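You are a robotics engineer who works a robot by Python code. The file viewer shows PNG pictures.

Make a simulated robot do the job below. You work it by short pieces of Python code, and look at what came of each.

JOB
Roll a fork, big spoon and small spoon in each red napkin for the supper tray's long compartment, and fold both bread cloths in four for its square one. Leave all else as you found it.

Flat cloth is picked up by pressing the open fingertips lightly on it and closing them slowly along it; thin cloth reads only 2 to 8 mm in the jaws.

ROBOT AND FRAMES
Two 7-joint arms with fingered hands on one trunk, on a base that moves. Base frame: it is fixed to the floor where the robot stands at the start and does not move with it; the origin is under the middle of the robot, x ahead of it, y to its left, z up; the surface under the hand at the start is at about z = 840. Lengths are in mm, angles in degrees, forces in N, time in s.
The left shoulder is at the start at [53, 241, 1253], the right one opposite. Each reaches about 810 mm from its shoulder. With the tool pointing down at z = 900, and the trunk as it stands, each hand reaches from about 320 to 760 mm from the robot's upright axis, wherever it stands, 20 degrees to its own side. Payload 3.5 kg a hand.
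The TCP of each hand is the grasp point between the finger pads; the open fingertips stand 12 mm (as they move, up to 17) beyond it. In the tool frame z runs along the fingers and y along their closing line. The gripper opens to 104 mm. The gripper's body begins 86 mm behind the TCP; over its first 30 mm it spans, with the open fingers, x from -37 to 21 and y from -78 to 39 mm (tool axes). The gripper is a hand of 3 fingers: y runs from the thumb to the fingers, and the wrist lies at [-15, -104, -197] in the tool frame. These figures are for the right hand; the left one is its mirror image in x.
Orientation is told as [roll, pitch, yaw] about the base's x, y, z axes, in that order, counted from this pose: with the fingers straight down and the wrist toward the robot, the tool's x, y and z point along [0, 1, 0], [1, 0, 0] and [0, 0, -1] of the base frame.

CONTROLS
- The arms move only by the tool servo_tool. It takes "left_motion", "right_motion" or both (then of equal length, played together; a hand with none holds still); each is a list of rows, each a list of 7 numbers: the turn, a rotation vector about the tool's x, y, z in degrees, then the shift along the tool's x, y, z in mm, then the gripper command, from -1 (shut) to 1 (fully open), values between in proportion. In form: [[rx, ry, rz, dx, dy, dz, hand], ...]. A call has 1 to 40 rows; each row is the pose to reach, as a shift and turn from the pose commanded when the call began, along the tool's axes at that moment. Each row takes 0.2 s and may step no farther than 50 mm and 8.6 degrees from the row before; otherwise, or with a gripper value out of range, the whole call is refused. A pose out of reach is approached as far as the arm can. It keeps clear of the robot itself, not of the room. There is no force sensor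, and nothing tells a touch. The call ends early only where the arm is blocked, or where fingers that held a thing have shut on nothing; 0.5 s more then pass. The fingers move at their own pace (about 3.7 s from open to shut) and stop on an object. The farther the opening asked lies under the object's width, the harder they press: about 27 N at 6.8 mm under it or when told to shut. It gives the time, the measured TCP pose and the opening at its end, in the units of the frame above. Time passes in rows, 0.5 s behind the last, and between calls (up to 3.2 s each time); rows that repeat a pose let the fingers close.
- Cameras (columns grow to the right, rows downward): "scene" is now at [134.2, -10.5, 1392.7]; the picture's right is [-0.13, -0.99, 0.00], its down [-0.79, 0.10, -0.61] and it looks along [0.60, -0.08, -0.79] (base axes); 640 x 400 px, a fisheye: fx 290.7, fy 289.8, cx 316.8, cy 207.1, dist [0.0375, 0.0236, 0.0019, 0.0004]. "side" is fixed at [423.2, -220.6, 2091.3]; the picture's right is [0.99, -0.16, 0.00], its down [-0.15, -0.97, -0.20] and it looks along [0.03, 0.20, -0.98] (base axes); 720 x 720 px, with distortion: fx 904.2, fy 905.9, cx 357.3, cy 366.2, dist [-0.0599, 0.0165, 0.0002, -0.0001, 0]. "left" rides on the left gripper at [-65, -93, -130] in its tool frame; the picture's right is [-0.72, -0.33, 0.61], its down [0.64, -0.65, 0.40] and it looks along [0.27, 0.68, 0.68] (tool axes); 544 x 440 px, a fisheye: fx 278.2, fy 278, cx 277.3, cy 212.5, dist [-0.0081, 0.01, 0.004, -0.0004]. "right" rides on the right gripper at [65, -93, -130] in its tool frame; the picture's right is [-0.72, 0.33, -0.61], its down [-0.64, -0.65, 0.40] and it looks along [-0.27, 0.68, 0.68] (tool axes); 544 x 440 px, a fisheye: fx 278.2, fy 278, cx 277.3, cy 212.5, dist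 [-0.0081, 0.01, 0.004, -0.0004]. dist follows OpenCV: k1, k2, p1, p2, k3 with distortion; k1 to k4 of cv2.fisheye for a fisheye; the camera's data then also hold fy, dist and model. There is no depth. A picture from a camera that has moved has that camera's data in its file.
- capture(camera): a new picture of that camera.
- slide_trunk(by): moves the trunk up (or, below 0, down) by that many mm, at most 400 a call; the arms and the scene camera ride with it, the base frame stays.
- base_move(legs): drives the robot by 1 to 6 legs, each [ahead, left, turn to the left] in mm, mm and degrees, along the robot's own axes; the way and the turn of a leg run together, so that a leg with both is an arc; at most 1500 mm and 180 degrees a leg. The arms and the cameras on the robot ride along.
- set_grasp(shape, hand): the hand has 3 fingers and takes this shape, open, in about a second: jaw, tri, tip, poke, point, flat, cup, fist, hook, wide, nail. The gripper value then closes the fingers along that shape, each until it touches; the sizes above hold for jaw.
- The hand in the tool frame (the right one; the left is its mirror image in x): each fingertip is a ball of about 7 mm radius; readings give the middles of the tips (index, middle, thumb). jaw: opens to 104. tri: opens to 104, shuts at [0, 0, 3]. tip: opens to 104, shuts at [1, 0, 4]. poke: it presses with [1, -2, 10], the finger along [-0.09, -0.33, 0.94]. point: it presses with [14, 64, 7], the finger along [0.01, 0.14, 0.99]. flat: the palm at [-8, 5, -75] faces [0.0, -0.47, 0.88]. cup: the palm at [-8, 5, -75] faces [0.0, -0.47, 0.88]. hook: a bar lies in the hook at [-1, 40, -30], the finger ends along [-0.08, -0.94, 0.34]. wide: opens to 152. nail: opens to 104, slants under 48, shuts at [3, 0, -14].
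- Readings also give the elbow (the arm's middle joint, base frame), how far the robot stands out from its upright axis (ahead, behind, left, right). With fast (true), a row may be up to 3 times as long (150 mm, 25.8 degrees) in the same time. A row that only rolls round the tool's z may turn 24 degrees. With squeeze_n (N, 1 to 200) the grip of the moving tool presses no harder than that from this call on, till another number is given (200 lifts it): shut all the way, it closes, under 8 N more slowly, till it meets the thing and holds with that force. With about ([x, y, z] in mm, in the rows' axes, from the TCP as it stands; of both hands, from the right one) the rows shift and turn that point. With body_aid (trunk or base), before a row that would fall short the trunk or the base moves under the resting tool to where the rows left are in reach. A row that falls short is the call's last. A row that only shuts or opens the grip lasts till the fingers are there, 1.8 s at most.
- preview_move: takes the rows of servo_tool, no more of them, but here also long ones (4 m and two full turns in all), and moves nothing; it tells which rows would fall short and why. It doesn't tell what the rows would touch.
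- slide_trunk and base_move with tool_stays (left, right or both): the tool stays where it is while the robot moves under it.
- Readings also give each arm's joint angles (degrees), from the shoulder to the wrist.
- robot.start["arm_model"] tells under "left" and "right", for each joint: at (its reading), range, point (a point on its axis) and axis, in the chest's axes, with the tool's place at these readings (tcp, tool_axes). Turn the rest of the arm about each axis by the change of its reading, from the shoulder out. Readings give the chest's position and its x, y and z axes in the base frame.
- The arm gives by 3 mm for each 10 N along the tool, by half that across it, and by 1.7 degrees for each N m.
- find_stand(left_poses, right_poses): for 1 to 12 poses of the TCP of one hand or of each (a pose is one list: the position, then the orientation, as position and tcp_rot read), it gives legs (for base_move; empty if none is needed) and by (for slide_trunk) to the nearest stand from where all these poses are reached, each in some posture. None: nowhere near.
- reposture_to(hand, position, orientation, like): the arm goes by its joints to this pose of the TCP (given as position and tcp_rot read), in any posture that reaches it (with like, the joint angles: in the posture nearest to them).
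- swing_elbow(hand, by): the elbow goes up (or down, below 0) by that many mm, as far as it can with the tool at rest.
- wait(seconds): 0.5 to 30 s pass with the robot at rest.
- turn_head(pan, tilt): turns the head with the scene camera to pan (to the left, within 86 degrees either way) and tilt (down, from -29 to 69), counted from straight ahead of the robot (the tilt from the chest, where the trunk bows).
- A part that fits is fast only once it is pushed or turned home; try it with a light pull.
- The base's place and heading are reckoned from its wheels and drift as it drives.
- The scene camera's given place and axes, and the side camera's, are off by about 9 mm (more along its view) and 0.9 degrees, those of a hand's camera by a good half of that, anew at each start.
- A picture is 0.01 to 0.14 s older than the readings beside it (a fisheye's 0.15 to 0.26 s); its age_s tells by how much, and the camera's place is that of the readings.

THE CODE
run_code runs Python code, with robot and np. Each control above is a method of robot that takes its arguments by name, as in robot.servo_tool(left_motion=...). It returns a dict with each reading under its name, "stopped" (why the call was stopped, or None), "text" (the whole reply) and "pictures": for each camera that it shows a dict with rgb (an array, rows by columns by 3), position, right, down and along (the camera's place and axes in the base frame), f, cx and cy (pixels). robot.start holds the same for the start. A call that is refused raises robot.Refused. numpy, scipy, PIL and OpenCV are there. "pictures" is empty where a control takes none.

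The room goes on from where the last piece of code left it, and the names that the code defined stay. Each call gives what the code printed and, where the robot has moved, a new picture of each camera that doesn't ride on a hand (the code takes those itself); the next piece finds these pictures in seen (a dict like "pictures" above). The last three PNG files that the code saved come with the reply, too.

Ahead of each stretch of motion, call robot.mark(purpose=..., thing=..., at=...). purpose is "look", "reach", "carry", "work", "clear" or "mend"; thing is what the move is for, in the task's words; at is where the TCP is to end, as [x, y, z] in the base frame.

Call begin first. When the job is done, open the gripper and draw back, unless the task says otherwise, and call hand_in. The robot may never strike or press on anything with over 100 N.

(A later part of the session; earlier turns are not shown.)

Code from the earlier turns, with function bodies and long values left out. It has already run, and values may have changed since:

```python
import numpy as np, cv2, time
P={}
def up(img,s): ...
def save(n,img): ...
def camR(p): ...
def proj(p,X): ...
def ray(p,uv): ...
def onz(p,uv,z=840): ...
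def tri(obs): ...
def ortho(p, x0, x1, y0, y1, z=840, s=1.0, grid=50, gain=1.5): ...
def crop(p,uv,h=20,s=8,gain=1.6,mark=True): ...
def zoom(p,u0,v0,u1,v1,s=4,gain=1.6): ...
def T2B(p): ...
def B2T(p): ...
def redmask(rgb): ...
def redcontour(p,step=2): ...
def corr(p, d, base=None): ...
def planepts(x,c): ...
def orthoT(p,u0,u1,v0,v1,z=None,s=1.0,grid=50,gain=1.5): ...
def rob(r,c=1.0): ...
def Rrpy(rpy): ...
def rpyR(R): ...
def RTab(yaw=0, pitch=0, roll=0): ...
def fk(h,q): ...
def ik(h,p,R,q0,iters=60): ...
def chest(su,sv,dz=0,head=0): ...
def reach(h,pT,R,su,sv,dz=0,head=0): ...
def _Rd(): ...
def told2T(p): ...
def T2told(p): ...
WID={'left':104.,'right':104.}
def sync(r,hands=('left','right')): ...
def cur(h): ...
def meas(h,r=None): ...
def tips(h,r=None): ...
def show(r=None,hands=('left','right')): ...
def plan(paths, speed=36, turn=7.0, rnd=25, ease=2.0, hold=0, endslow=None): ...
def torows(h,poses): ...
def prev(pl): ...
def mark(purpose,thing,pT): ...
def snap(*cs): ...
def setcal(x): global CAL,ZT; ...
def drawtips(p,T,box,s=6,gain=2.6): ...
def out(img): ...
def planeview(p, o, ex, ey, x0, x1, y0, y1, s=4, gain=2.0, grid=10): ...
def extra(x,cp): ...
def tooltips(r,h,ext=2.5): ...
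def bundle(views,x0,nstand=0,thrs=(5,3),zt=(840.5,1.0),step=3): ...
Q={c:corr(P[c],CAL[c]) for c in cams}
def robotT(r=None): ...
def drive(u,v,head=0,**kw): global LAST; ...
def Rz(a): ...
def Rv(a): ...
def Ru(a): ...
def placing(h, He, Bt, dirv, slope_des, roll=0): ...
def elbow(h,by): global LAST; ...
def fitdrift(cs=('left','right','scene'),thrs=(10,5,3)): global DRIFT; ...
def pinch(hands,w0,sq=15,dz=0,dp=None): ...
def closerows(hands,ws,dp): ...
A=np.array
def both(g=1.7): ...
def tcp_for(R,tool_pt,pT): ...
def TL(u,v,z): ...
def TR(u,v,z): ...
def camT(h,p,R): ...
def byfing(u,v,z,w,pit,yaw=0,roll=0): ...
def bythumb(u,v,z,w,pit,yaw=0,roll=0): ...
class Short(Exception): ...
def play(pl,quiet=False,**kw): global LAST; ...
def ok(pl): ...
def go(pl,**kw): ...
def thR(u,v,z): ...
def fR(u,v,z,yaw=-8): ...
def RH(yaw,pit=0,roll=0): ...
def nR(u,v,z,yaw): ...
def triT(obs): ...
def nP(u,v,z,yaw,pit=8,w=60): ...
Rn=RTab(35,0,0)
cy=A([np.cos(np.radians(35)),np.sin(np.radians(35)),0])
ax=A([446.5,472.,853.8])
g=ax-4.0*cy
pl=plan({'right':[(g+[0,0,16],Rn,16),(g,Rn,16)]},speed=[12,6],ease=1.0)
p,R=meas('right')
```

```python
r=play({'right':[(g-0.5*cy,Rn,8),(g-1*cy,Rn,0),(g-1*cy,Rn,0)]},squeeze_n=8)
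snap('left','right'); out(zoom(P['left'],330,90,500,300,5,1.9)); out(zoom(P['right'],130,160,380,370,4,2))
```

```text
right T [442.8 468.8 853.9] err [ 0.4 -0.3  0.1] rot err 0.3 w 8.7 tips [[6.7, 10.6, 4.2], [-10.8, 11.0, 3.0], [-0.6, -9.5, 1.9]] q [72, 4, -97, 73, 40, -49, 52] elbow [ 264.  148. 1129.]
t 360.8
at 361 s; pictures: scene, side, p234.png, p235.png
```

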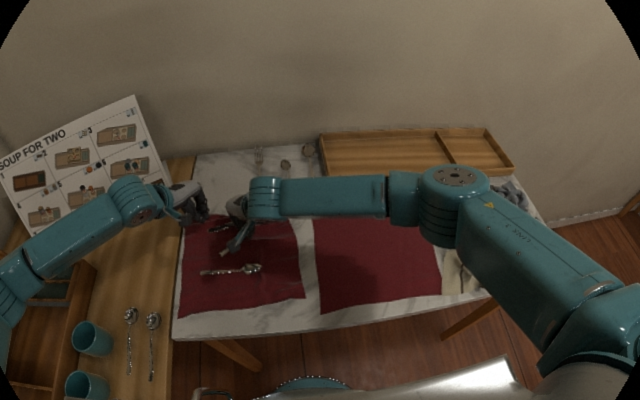

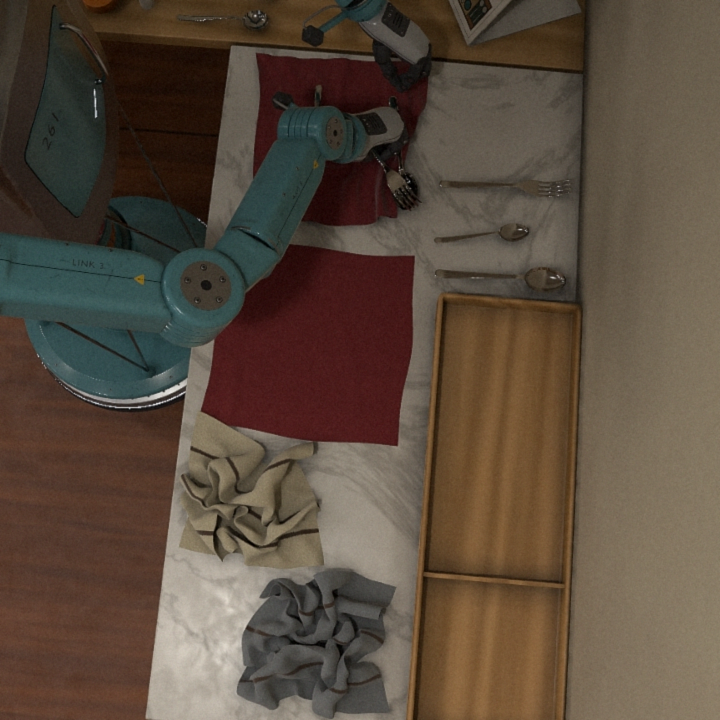

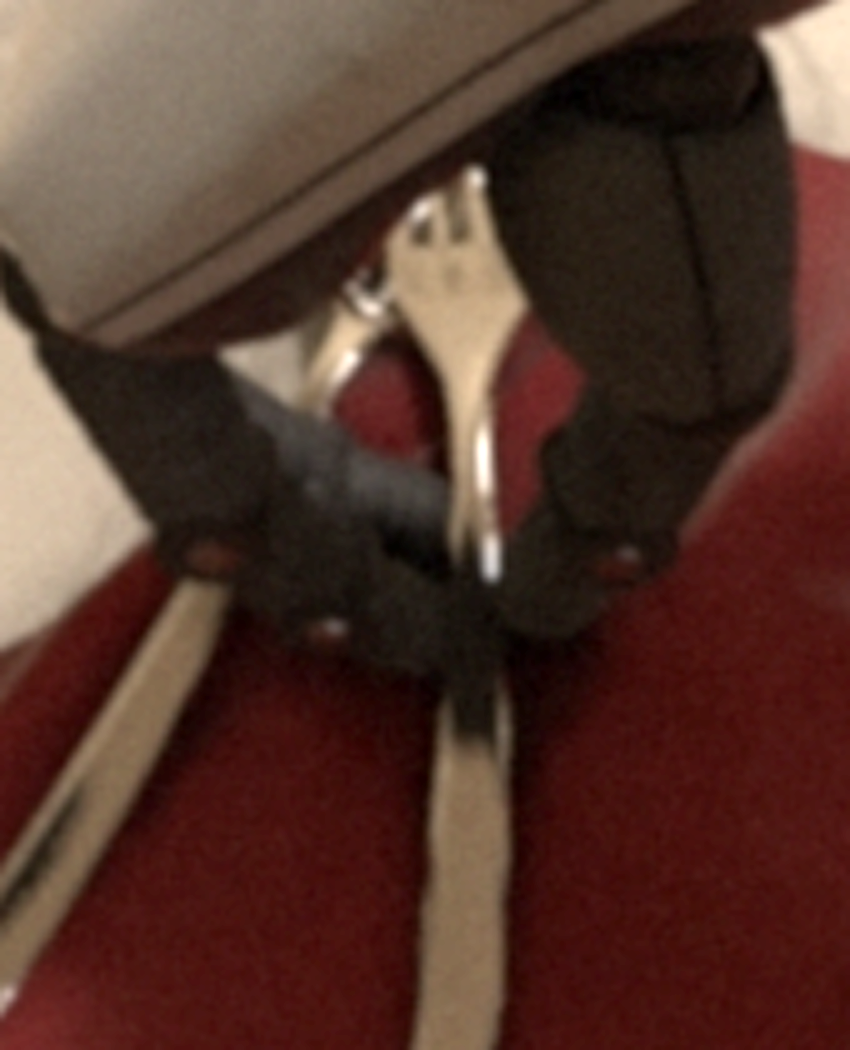

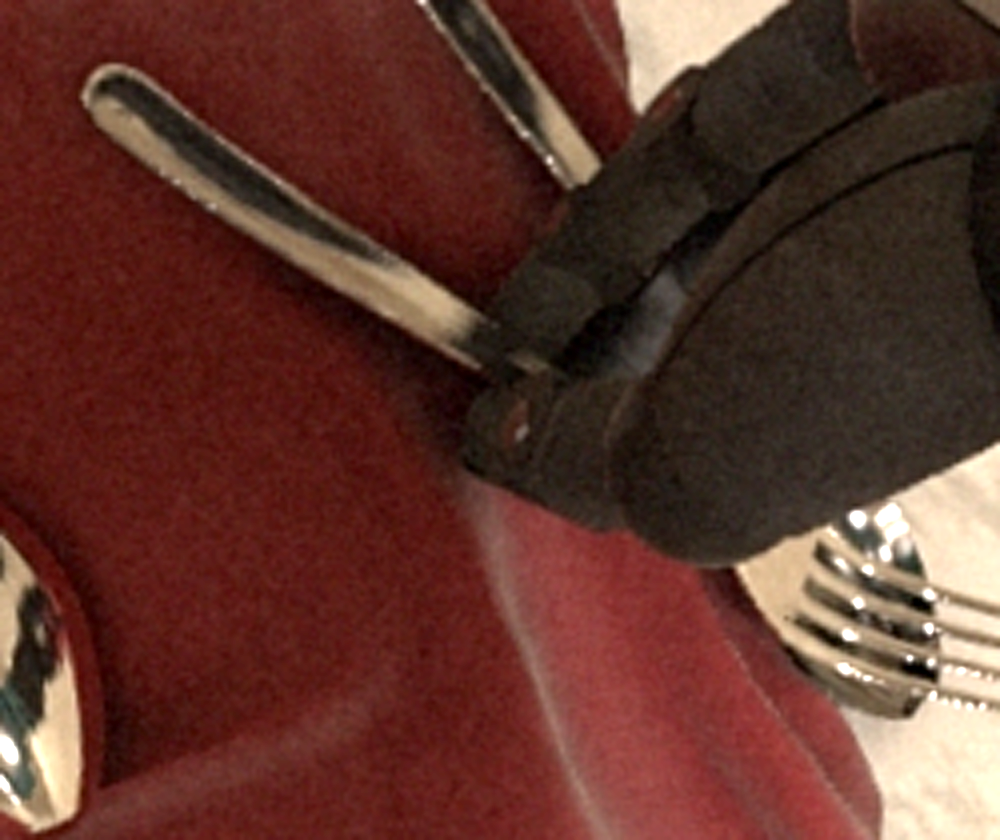

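```python
p,R,_=cur('right'); pL,RL_,_=cur('left'); Rf=RTab(-2,0,0)
tg=A([334.,484.,866.])
mark('carry','fork',tg)
pl=plan({'right':[(p+[0,0,22],R,0),(A([385,478,880.]),RTab(15,0,0),0),(tg+[0,0,10],Rf,0),(tg,Rf,0)],
         'left':[(pL+[0,8,0],RL_,0),(pL+[0,35,0],RL_,12),(pL+[0,40,0],RL_,20),(pL+[0,40,0],RL_,22)]},speed=[7,18,18,6],turn=5)
go(pl); snap('left','right','side'); both()
out(orthoT(Q['side'],240,540,330,640,z=848,s=3.4,grid=20,gain=1.9));out(orthoT(Q['right'],240,540,330,640,z=856,s=3.4,grid=20,gain=1.9))
```

```text
15 rows: every row is in reach
right T [334.2 483.8 866.1] err [ 0.2 -0.2  0.1] rot err 0.2 w 7.4 tips [[5.2, 9.9, 3.7], [-10.8, 11.0, 3.0], [1.3, -8.7, 3.2]] q [61, -5, -94, 89, 19, -94, 96] elbow [ 232.  193. 1083.]
left T [469.8 609.4 890.5] err [-0.2 -0.6  0.5] rot err 0.4 w 19.2 tips [[-6.3, 17.9, 3.8], [10.9, 17.9, 3.9], [0.4, -18.3, 3.4]] q [58, 52, -72, 99, 45, -47, 44] elbow [ 158.  841. 1136.]
t 364.1
at 364 s; pictures: scene, side, p236.png, p237.png, p238.png
```

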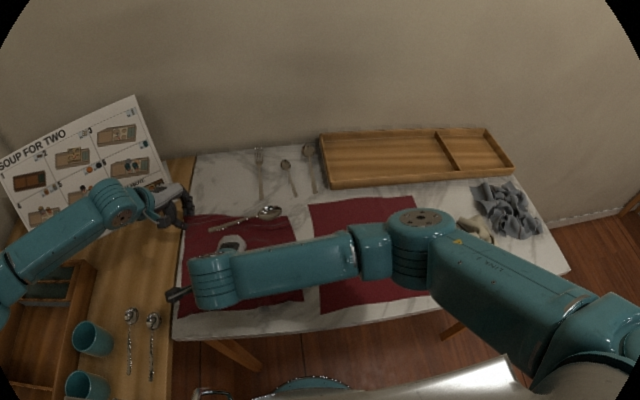

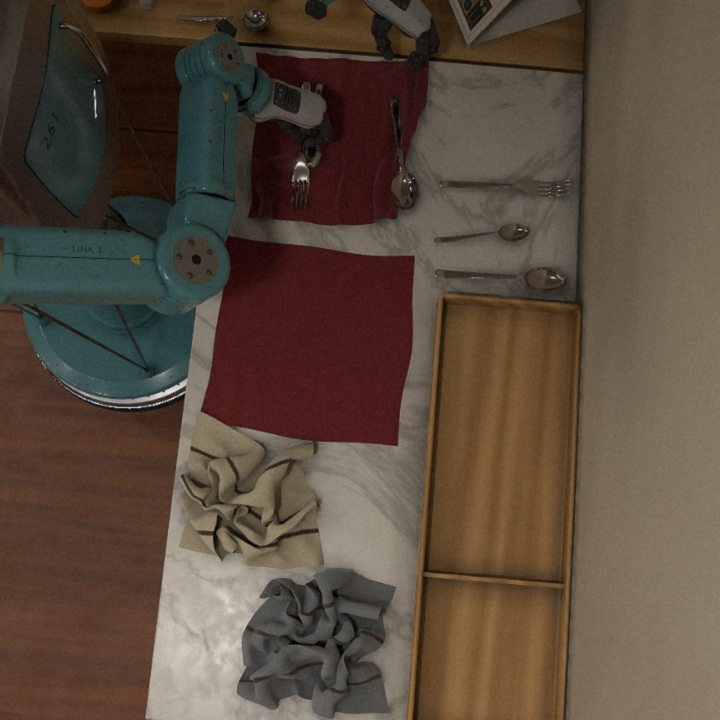

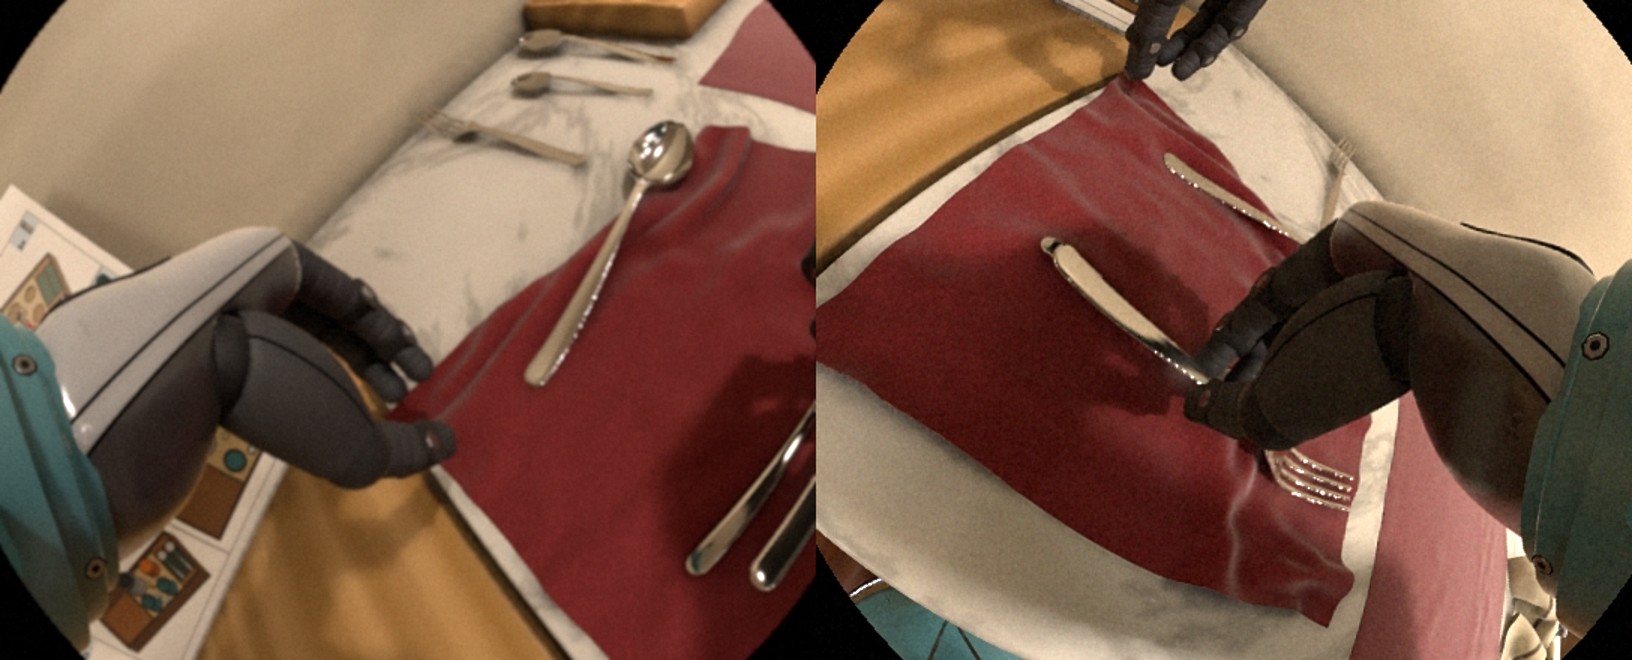

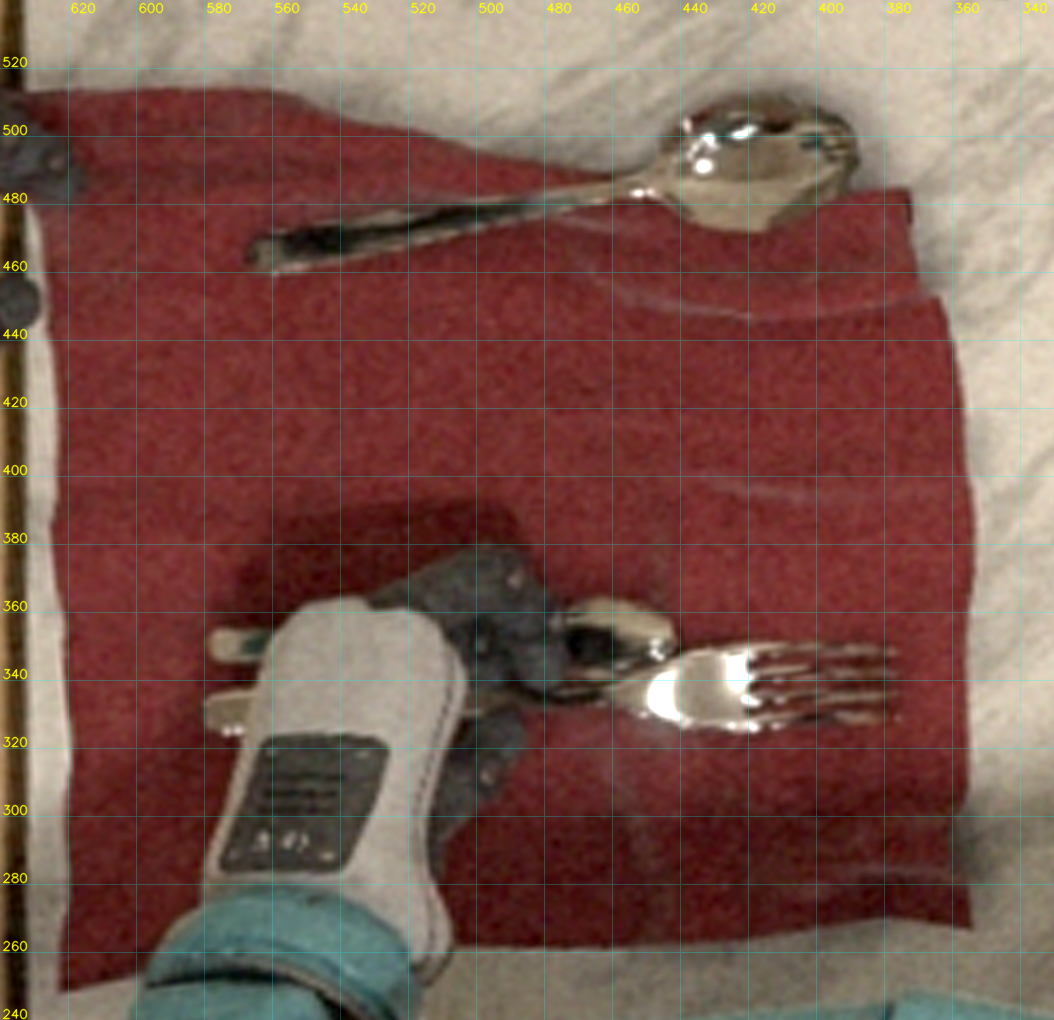

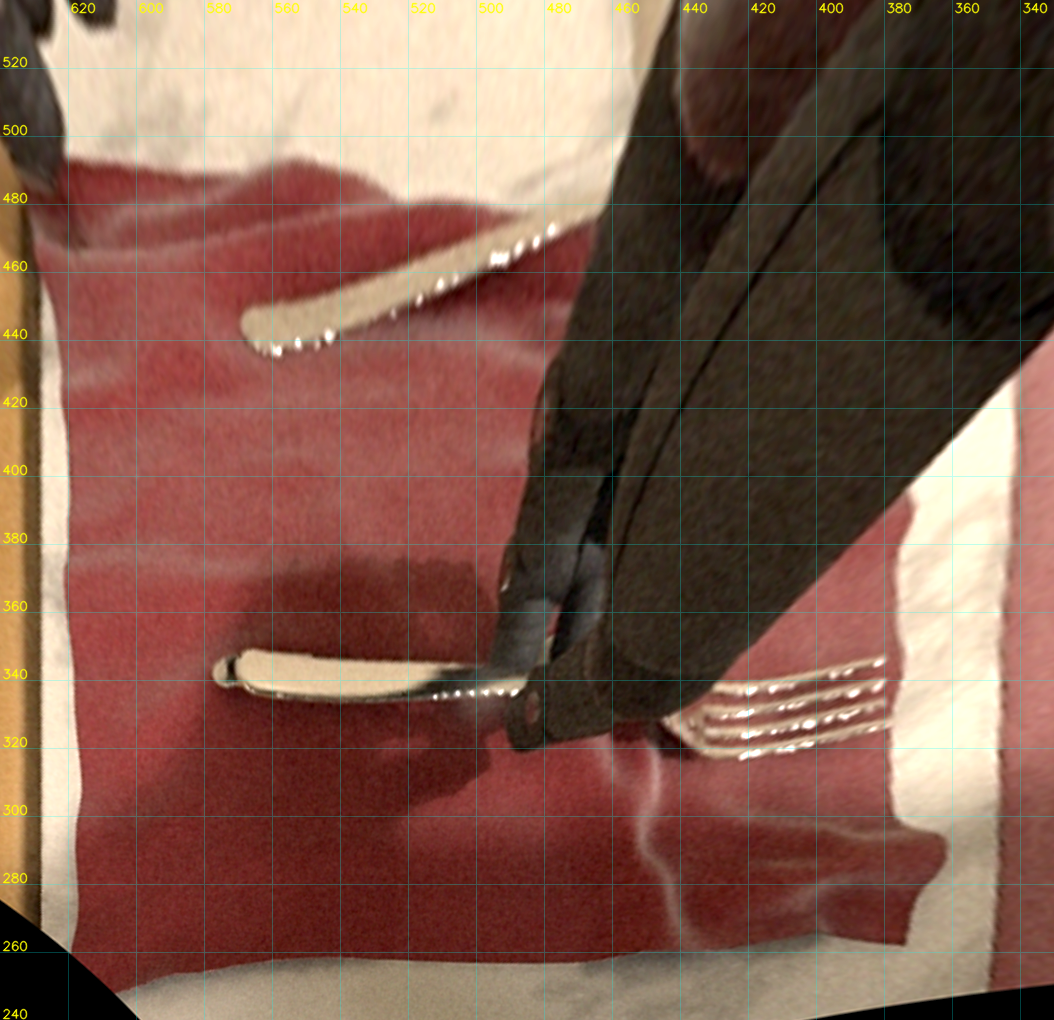

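```python
Rf=RTab(-4.5,0,-5); tg=A([331.,495.,861.5])
mark('carry','fork',tg)
pl=plan({'right':[(A([333,487,868.]),RTab(-3,0,-4),0),(tg+[0,0,5],Rf,0),(tg,Rf,0)]},speed=[5,6,4],turn=3,ease=1.0)
go(pl)
mark('reach','big spoon',[503,428,882])
pl=plan({'right':[(tg+[-2,0,0],Rf,15),(tg+[-2,0,22],Rf,20),(A([430,460,890.]),RTab(4,0,0),24),(A([503,428,880.]),RTab(11,0,0),26)]},speed=[10,12,36,30],ease=1.0)
go(pl); snap('left','right','side'); both()
out(orthoT(Q['side'],240,540,330,640,z=848,s=3.4,grid=20,gain=1.9))
out(np.concatenate([orthoT(Q[c],455,535,385,465,z=851,s=6.5,grid=10,gain=1.8) for c in ('side','left','right')],1))
```

```text
6 rows: every row is in reach
right T [330.8 494.7 861.7] err [-0.2 -0.3  0.2] rot err 0.2 w 5.6 tips [[5.7, 10.2, 3.7], [-10.3, 11.4, 4.1], [-0.1, -8.8, 2.3]] q [60, -12, -94, 81, 20, -98, 96] elbow [ 224.  226. 1085.]
t 365.7
12 rows: every row is in reach
right T [503.6 427.2 879.9] err [ 0.6 -0.8 -0.1] rot err 0.3 w 24.2 tips [[5.3, 19.6, 3.8], [-10.4, 19.8, 3.5], [-0.4, -21.2, 3.2]] q [70, 2, -86, 65, 33, -63, 63] elbow [ 262.  157. 1125.]
t 369.0
at 369 s; pictures: scene, side, p239.png, p240.png, p241.png
```

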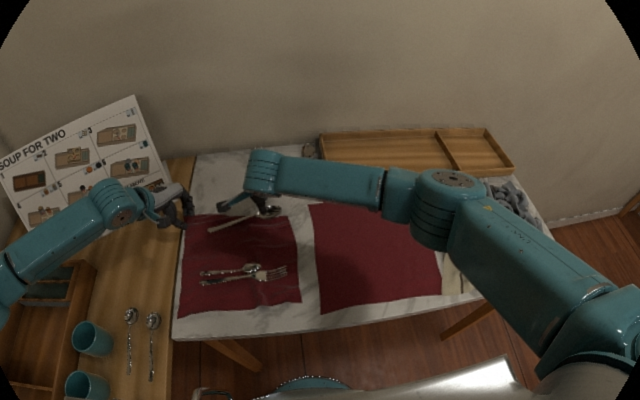

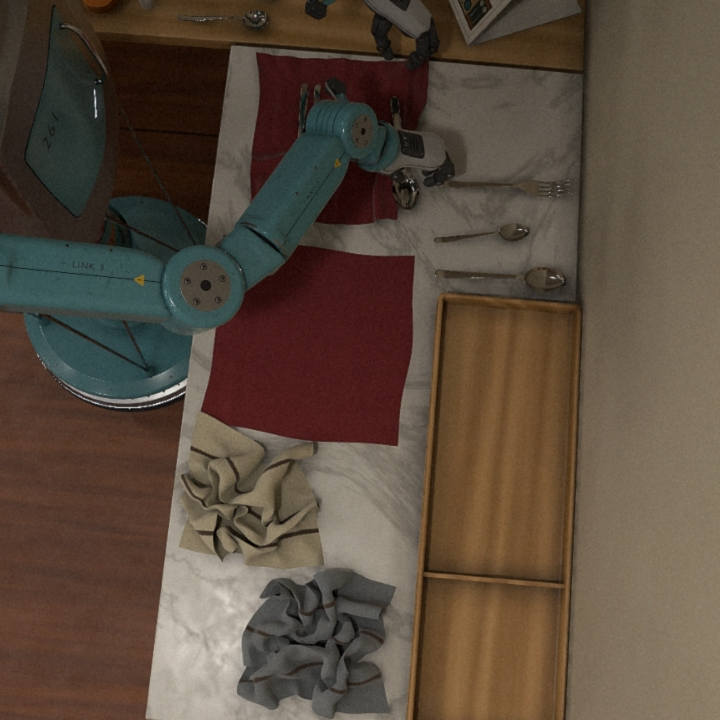

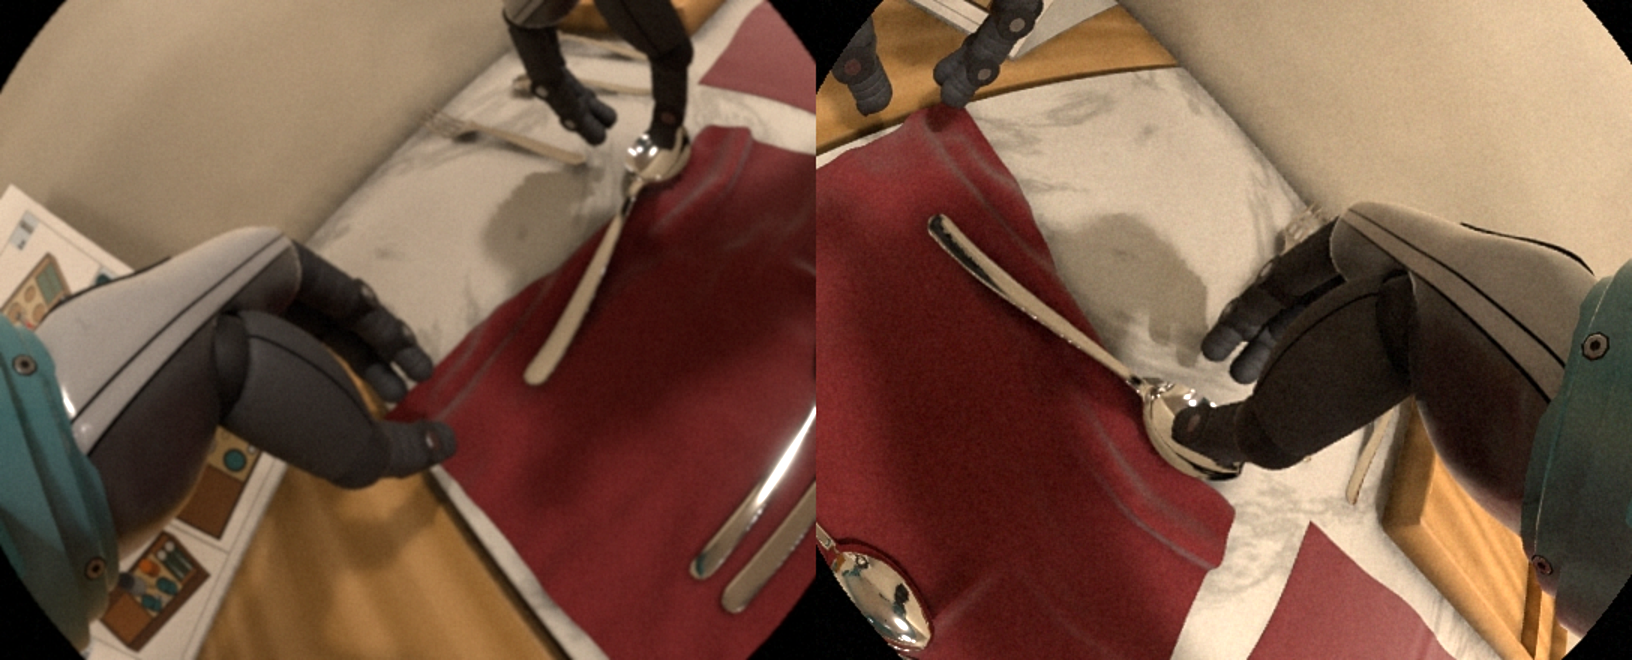

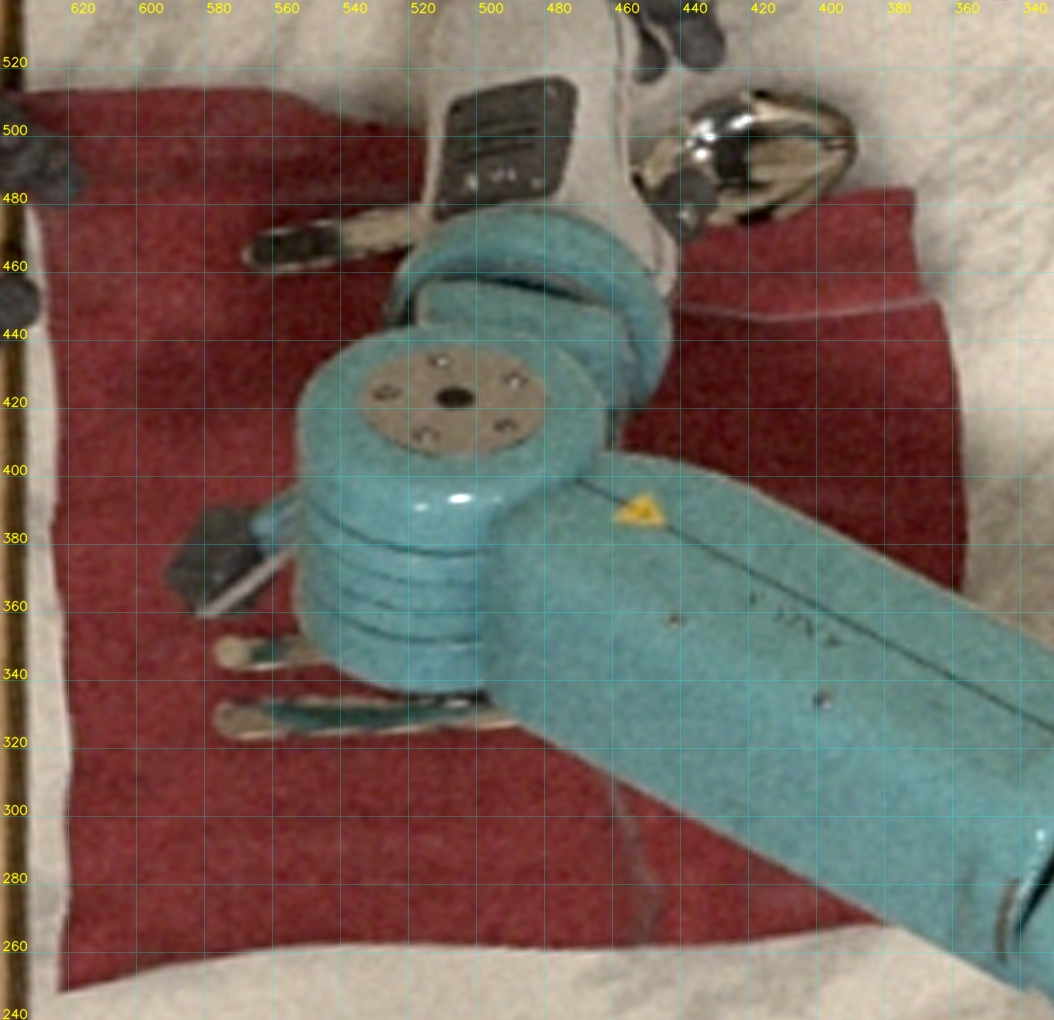

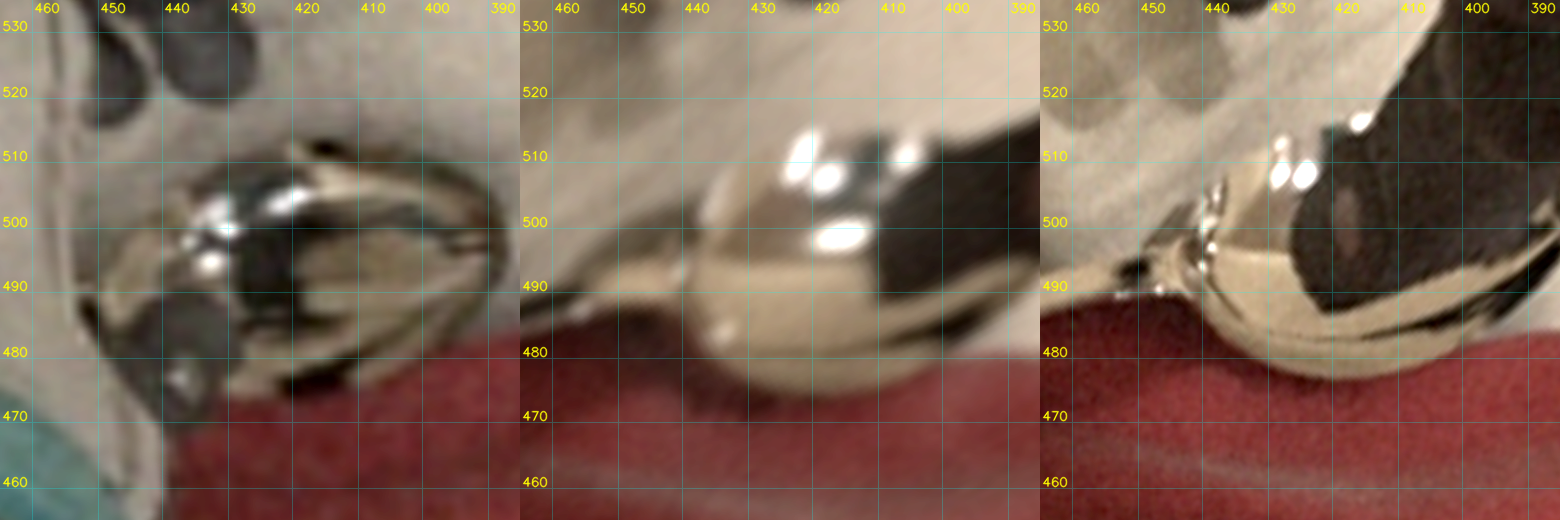

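```python
Rn=RTab(10,0,0); g=A([503.3,422.6,856.0])
mark('reach','big spoon',g)
pl=plan({'right':[(g+[0,0,14],Rn,26),(g,Rn,26)]},speed=[12,6],ease=1.0)
go(pl); p,R=meas('right')
if abs(p[2]-g[2])<2:
    r=play({'right':[(g,Rn,19),(g,Rn,12),(g,Rn,0),(g,Rn,0)]},squeeze_n=12)
snap('left','right'); out(zoom(P['left'],330,40,500,270,5,1.9)); out(zoom(P['right'],60,100,380,370,3,2))
```

```text
5 rows: every row is in reach
right T [503.4 422.5 856.2] err [ 0.1 -0.1  0.2] rot err 0.3 w 24.2 tips [[5.3, 19.6, 3.8], [-10.4, 19.8, 3.5], [-0.4, -19.5, 2.4]] q [68, 1, -86, 63, 31, -60, 64] elbow [ 256.  159. 1114.]
t 370.4
right T [503.4 422.6 856.7] err [ 0.1 -0.   0.7] rot err 0.3 w 9.9 tips [[6.1, 7.7, 3.0], [-10.3, 9.7, 2.7], [0.3, -4.2, -0.4]] q [68, 1, -86, 63, 31, -60, 64] elbow [ 256.  159. 1114.]
t 372.1
at 372 s; pictures: scene, side, p242.png, p243.png
```

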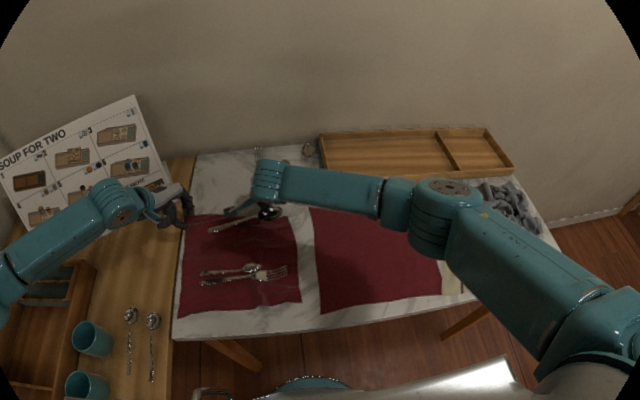

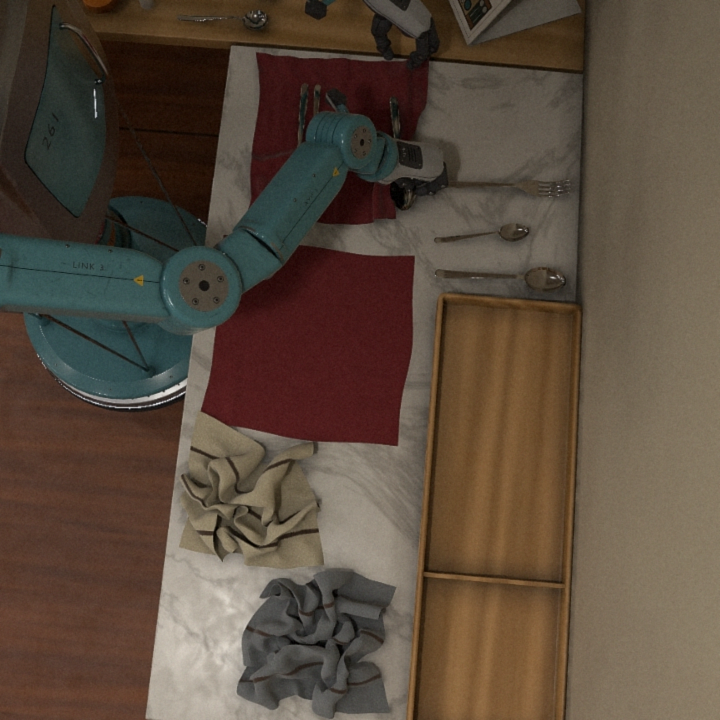

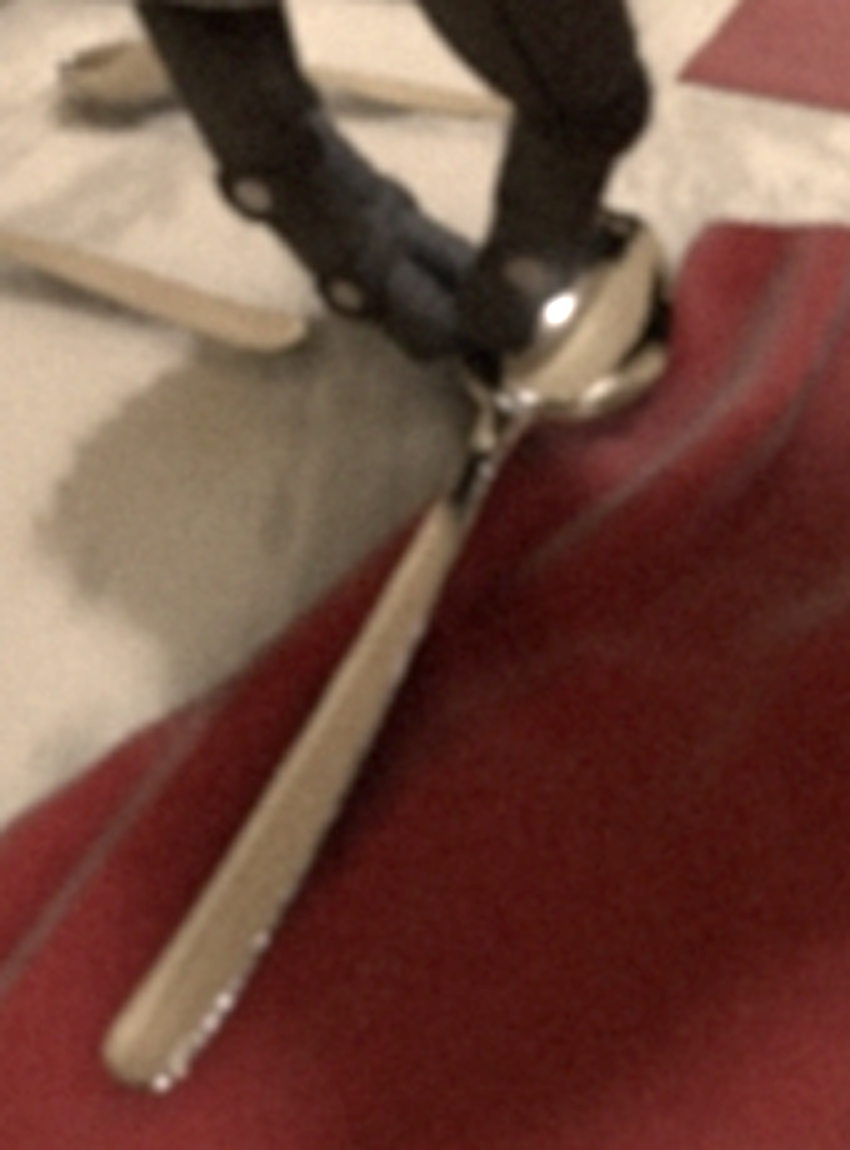

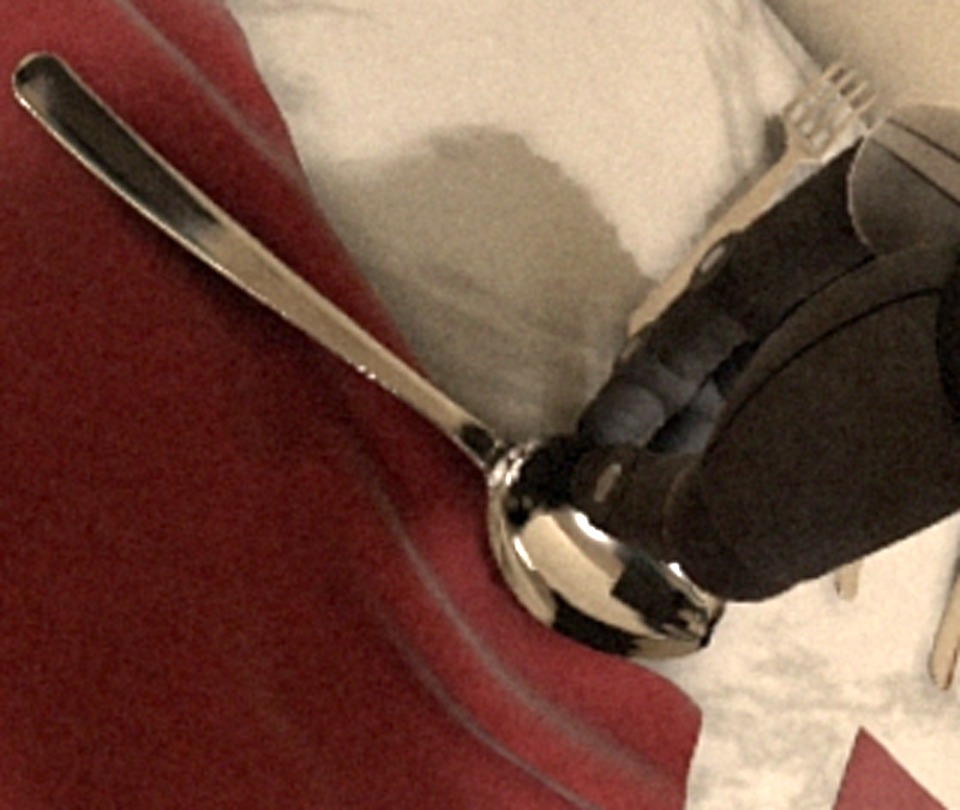

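```python
cy=A([np.cos(np.radians(10)),np.sin(np.radians(10)),0])
Rp=RH(10,8); c=A([490.5,420.5,0])
def bowlrow(off,zth,w,R=Rp): return (tcp_for(R,(0,-7.6-w/2,3.0),c+cy*off+[0,0,zth]),R,w)
mark('mend','big spoon',bowlrow(-2,854.5,26)[0])
pl=plan({'right':[bowlrow(3,861,14,RH(10,2)),bowlrow(-2,860,26)]},speed=5,ease=1.0,hold=1)
go(pl); snap('left','right','side'); print(tips('right').round(1))
out(np.concatenate([orthoT(Q[c_],455,535,385,465,z=853,s=6.5,grid=10,gain=1.8) for c_ in ('side','left','right')],1)); out(zoom(P['left'],380,50,500,160,8,1.9))
```

```text
7 rows: every row is in reach
right T [509.1 423.9 860.1] err [ 0.1  0.1 -0. ] rot err 0.3 w 24.5 tips [[5.8, 19.4, 4.1], [-11.2, 18.5, 3.1], [0.1, -17.8, 1.8]] q [70, -4, -83, 51, 42, -61, 53] elbow [ 259.  187. 1127.]
t 373.8
[[526.5 432.9 853.4]
 [528.7 416.  854.5]
 [491.5 420.8 860.7]]
at 374 s; pictures: scene, side, p244.png, p245.png
```

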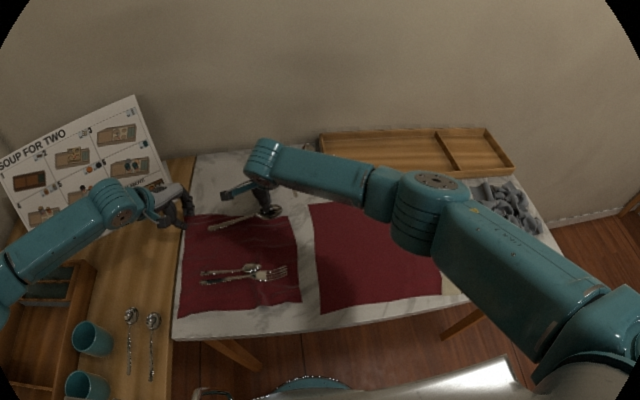

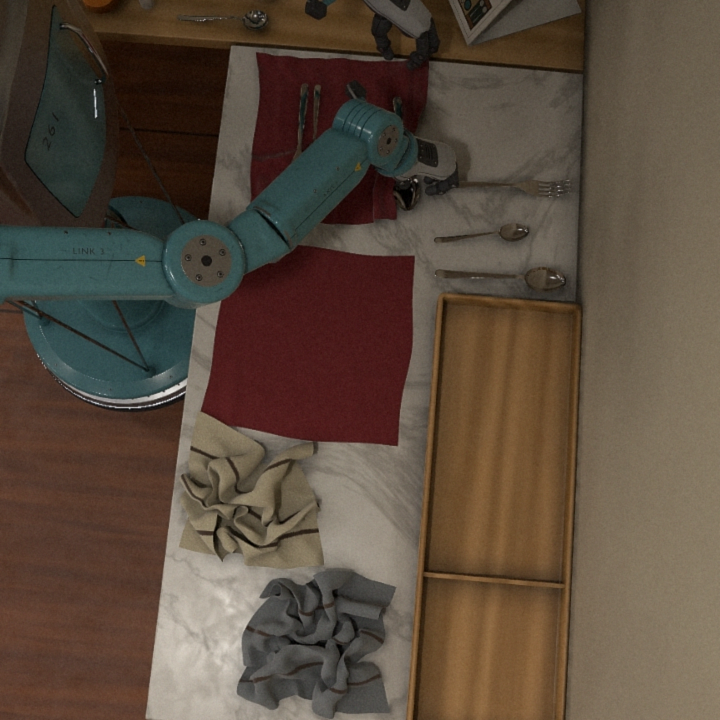

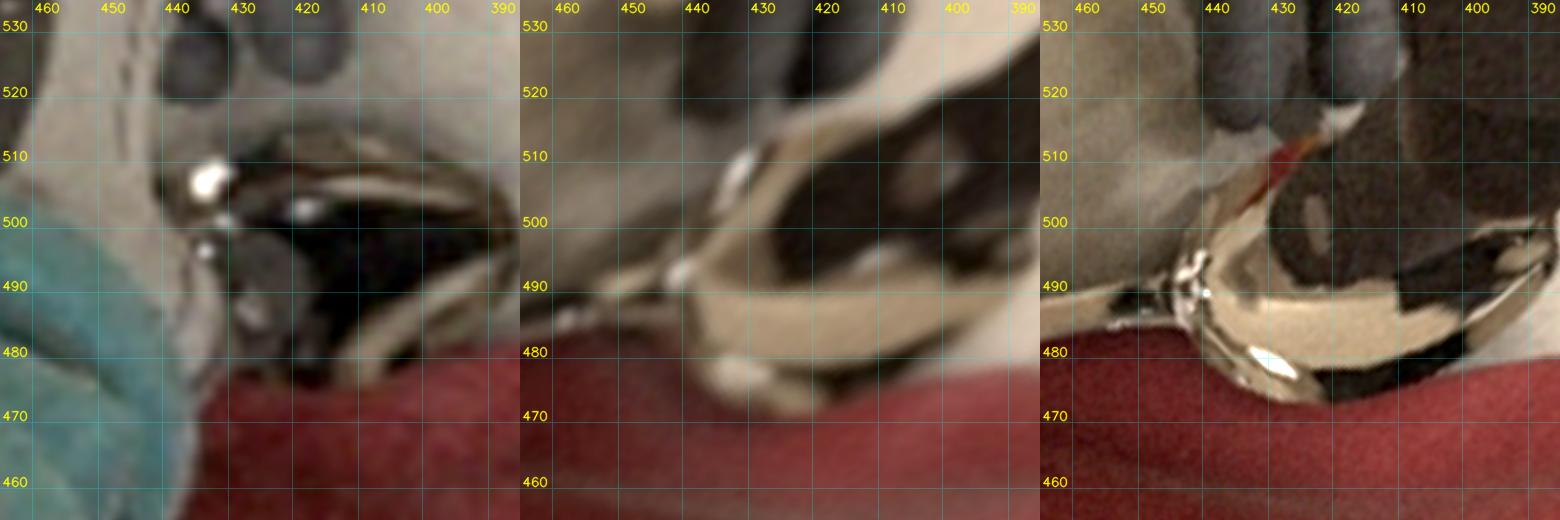

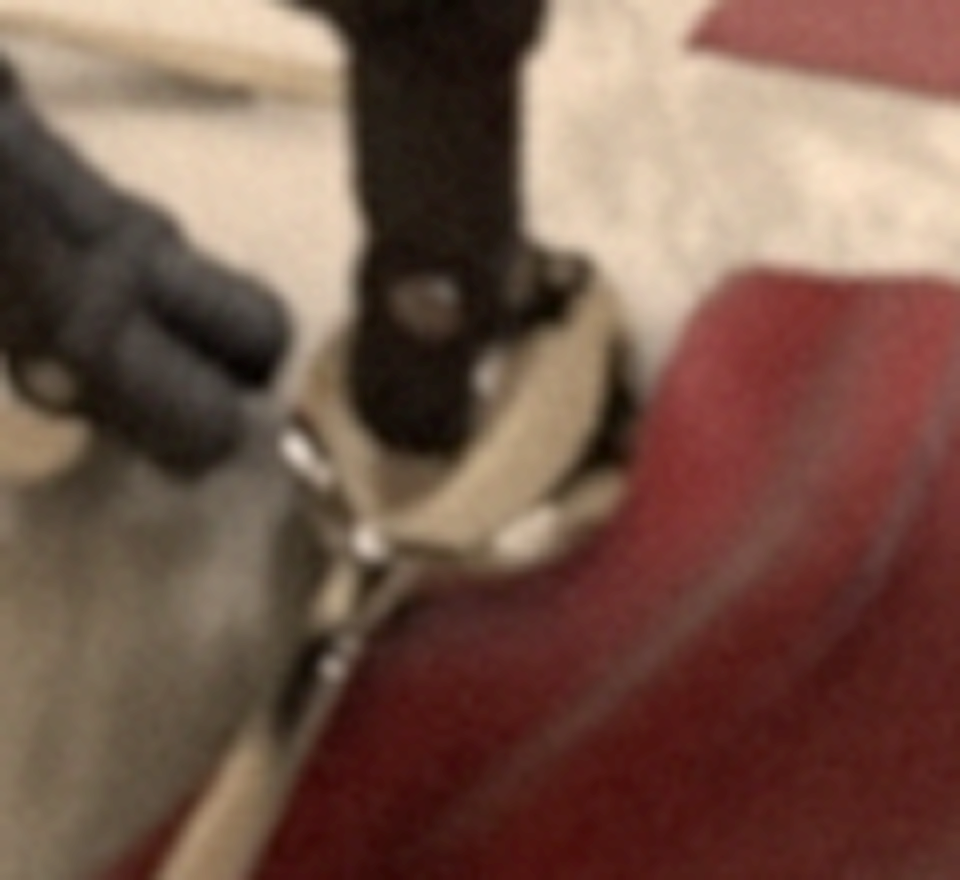

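```python
print(cur('right')[0].round(1),WID)
c=A([493.3,419.5,0])
mark('mend','big spoon',bowlrow(0,852.6,0)[0])
pl=plan({'right':[bowlrow(-1,854.8,26)]},speed=4,ease=0.8)
go(pl); print(tips('right').round(1))
rows=[bowlrow(-1,854.8-(26-w)*0.13,w) for w in (22.4,18.8,15.2,11.6)]
r=play({'right':rows},squeeze_n=12); print(tips('right').round(1))
snap('left','right'); out(zoom(P['left'],380,50,500,160,8,1.9)); out(zoom(P['right'],160,200,360,360,5,2))
```

```text
[509.  423.8 860.1] {'left': 22, 'right': 26}
3 rows: every row is in reach
right T [512.3 423.  855.1] err [-0.5  0.   0.2] rot err 0.3 w 27.0 tips [[5.9, 19.8, 4.1], [-10.8, 20.3, 3.6], [0.4, -20.5, 1.7]] q [70, -5, -83, 48, 42, -60, 52] elbow [ 258.  191. 1126.]
t 374.6
[[530.1 432.1 848.4]
 [533.6 415.8 848.7]
 [492.1 419.7 856.2]]
right T [506.2 421.6 853.4] err [ 0.4 -0.1 -0.6] rot err 0.2 w 17.1 tips [[6.1, 12.0, 3.8], [-11.0, 15.2, 4.6], [-0.9, -14.6, 2.2]] q [70, -3, -85, 51, 43, -60, 54] elbow [ 259.  184. 1127.]
t 375.9
[[516.3 429.7 848. ]
 [522.3 413.4 846.8]
 [491.8 418.2 853.2]]
at 376 s; pictures: scene, side, p246.png, p247.png
```

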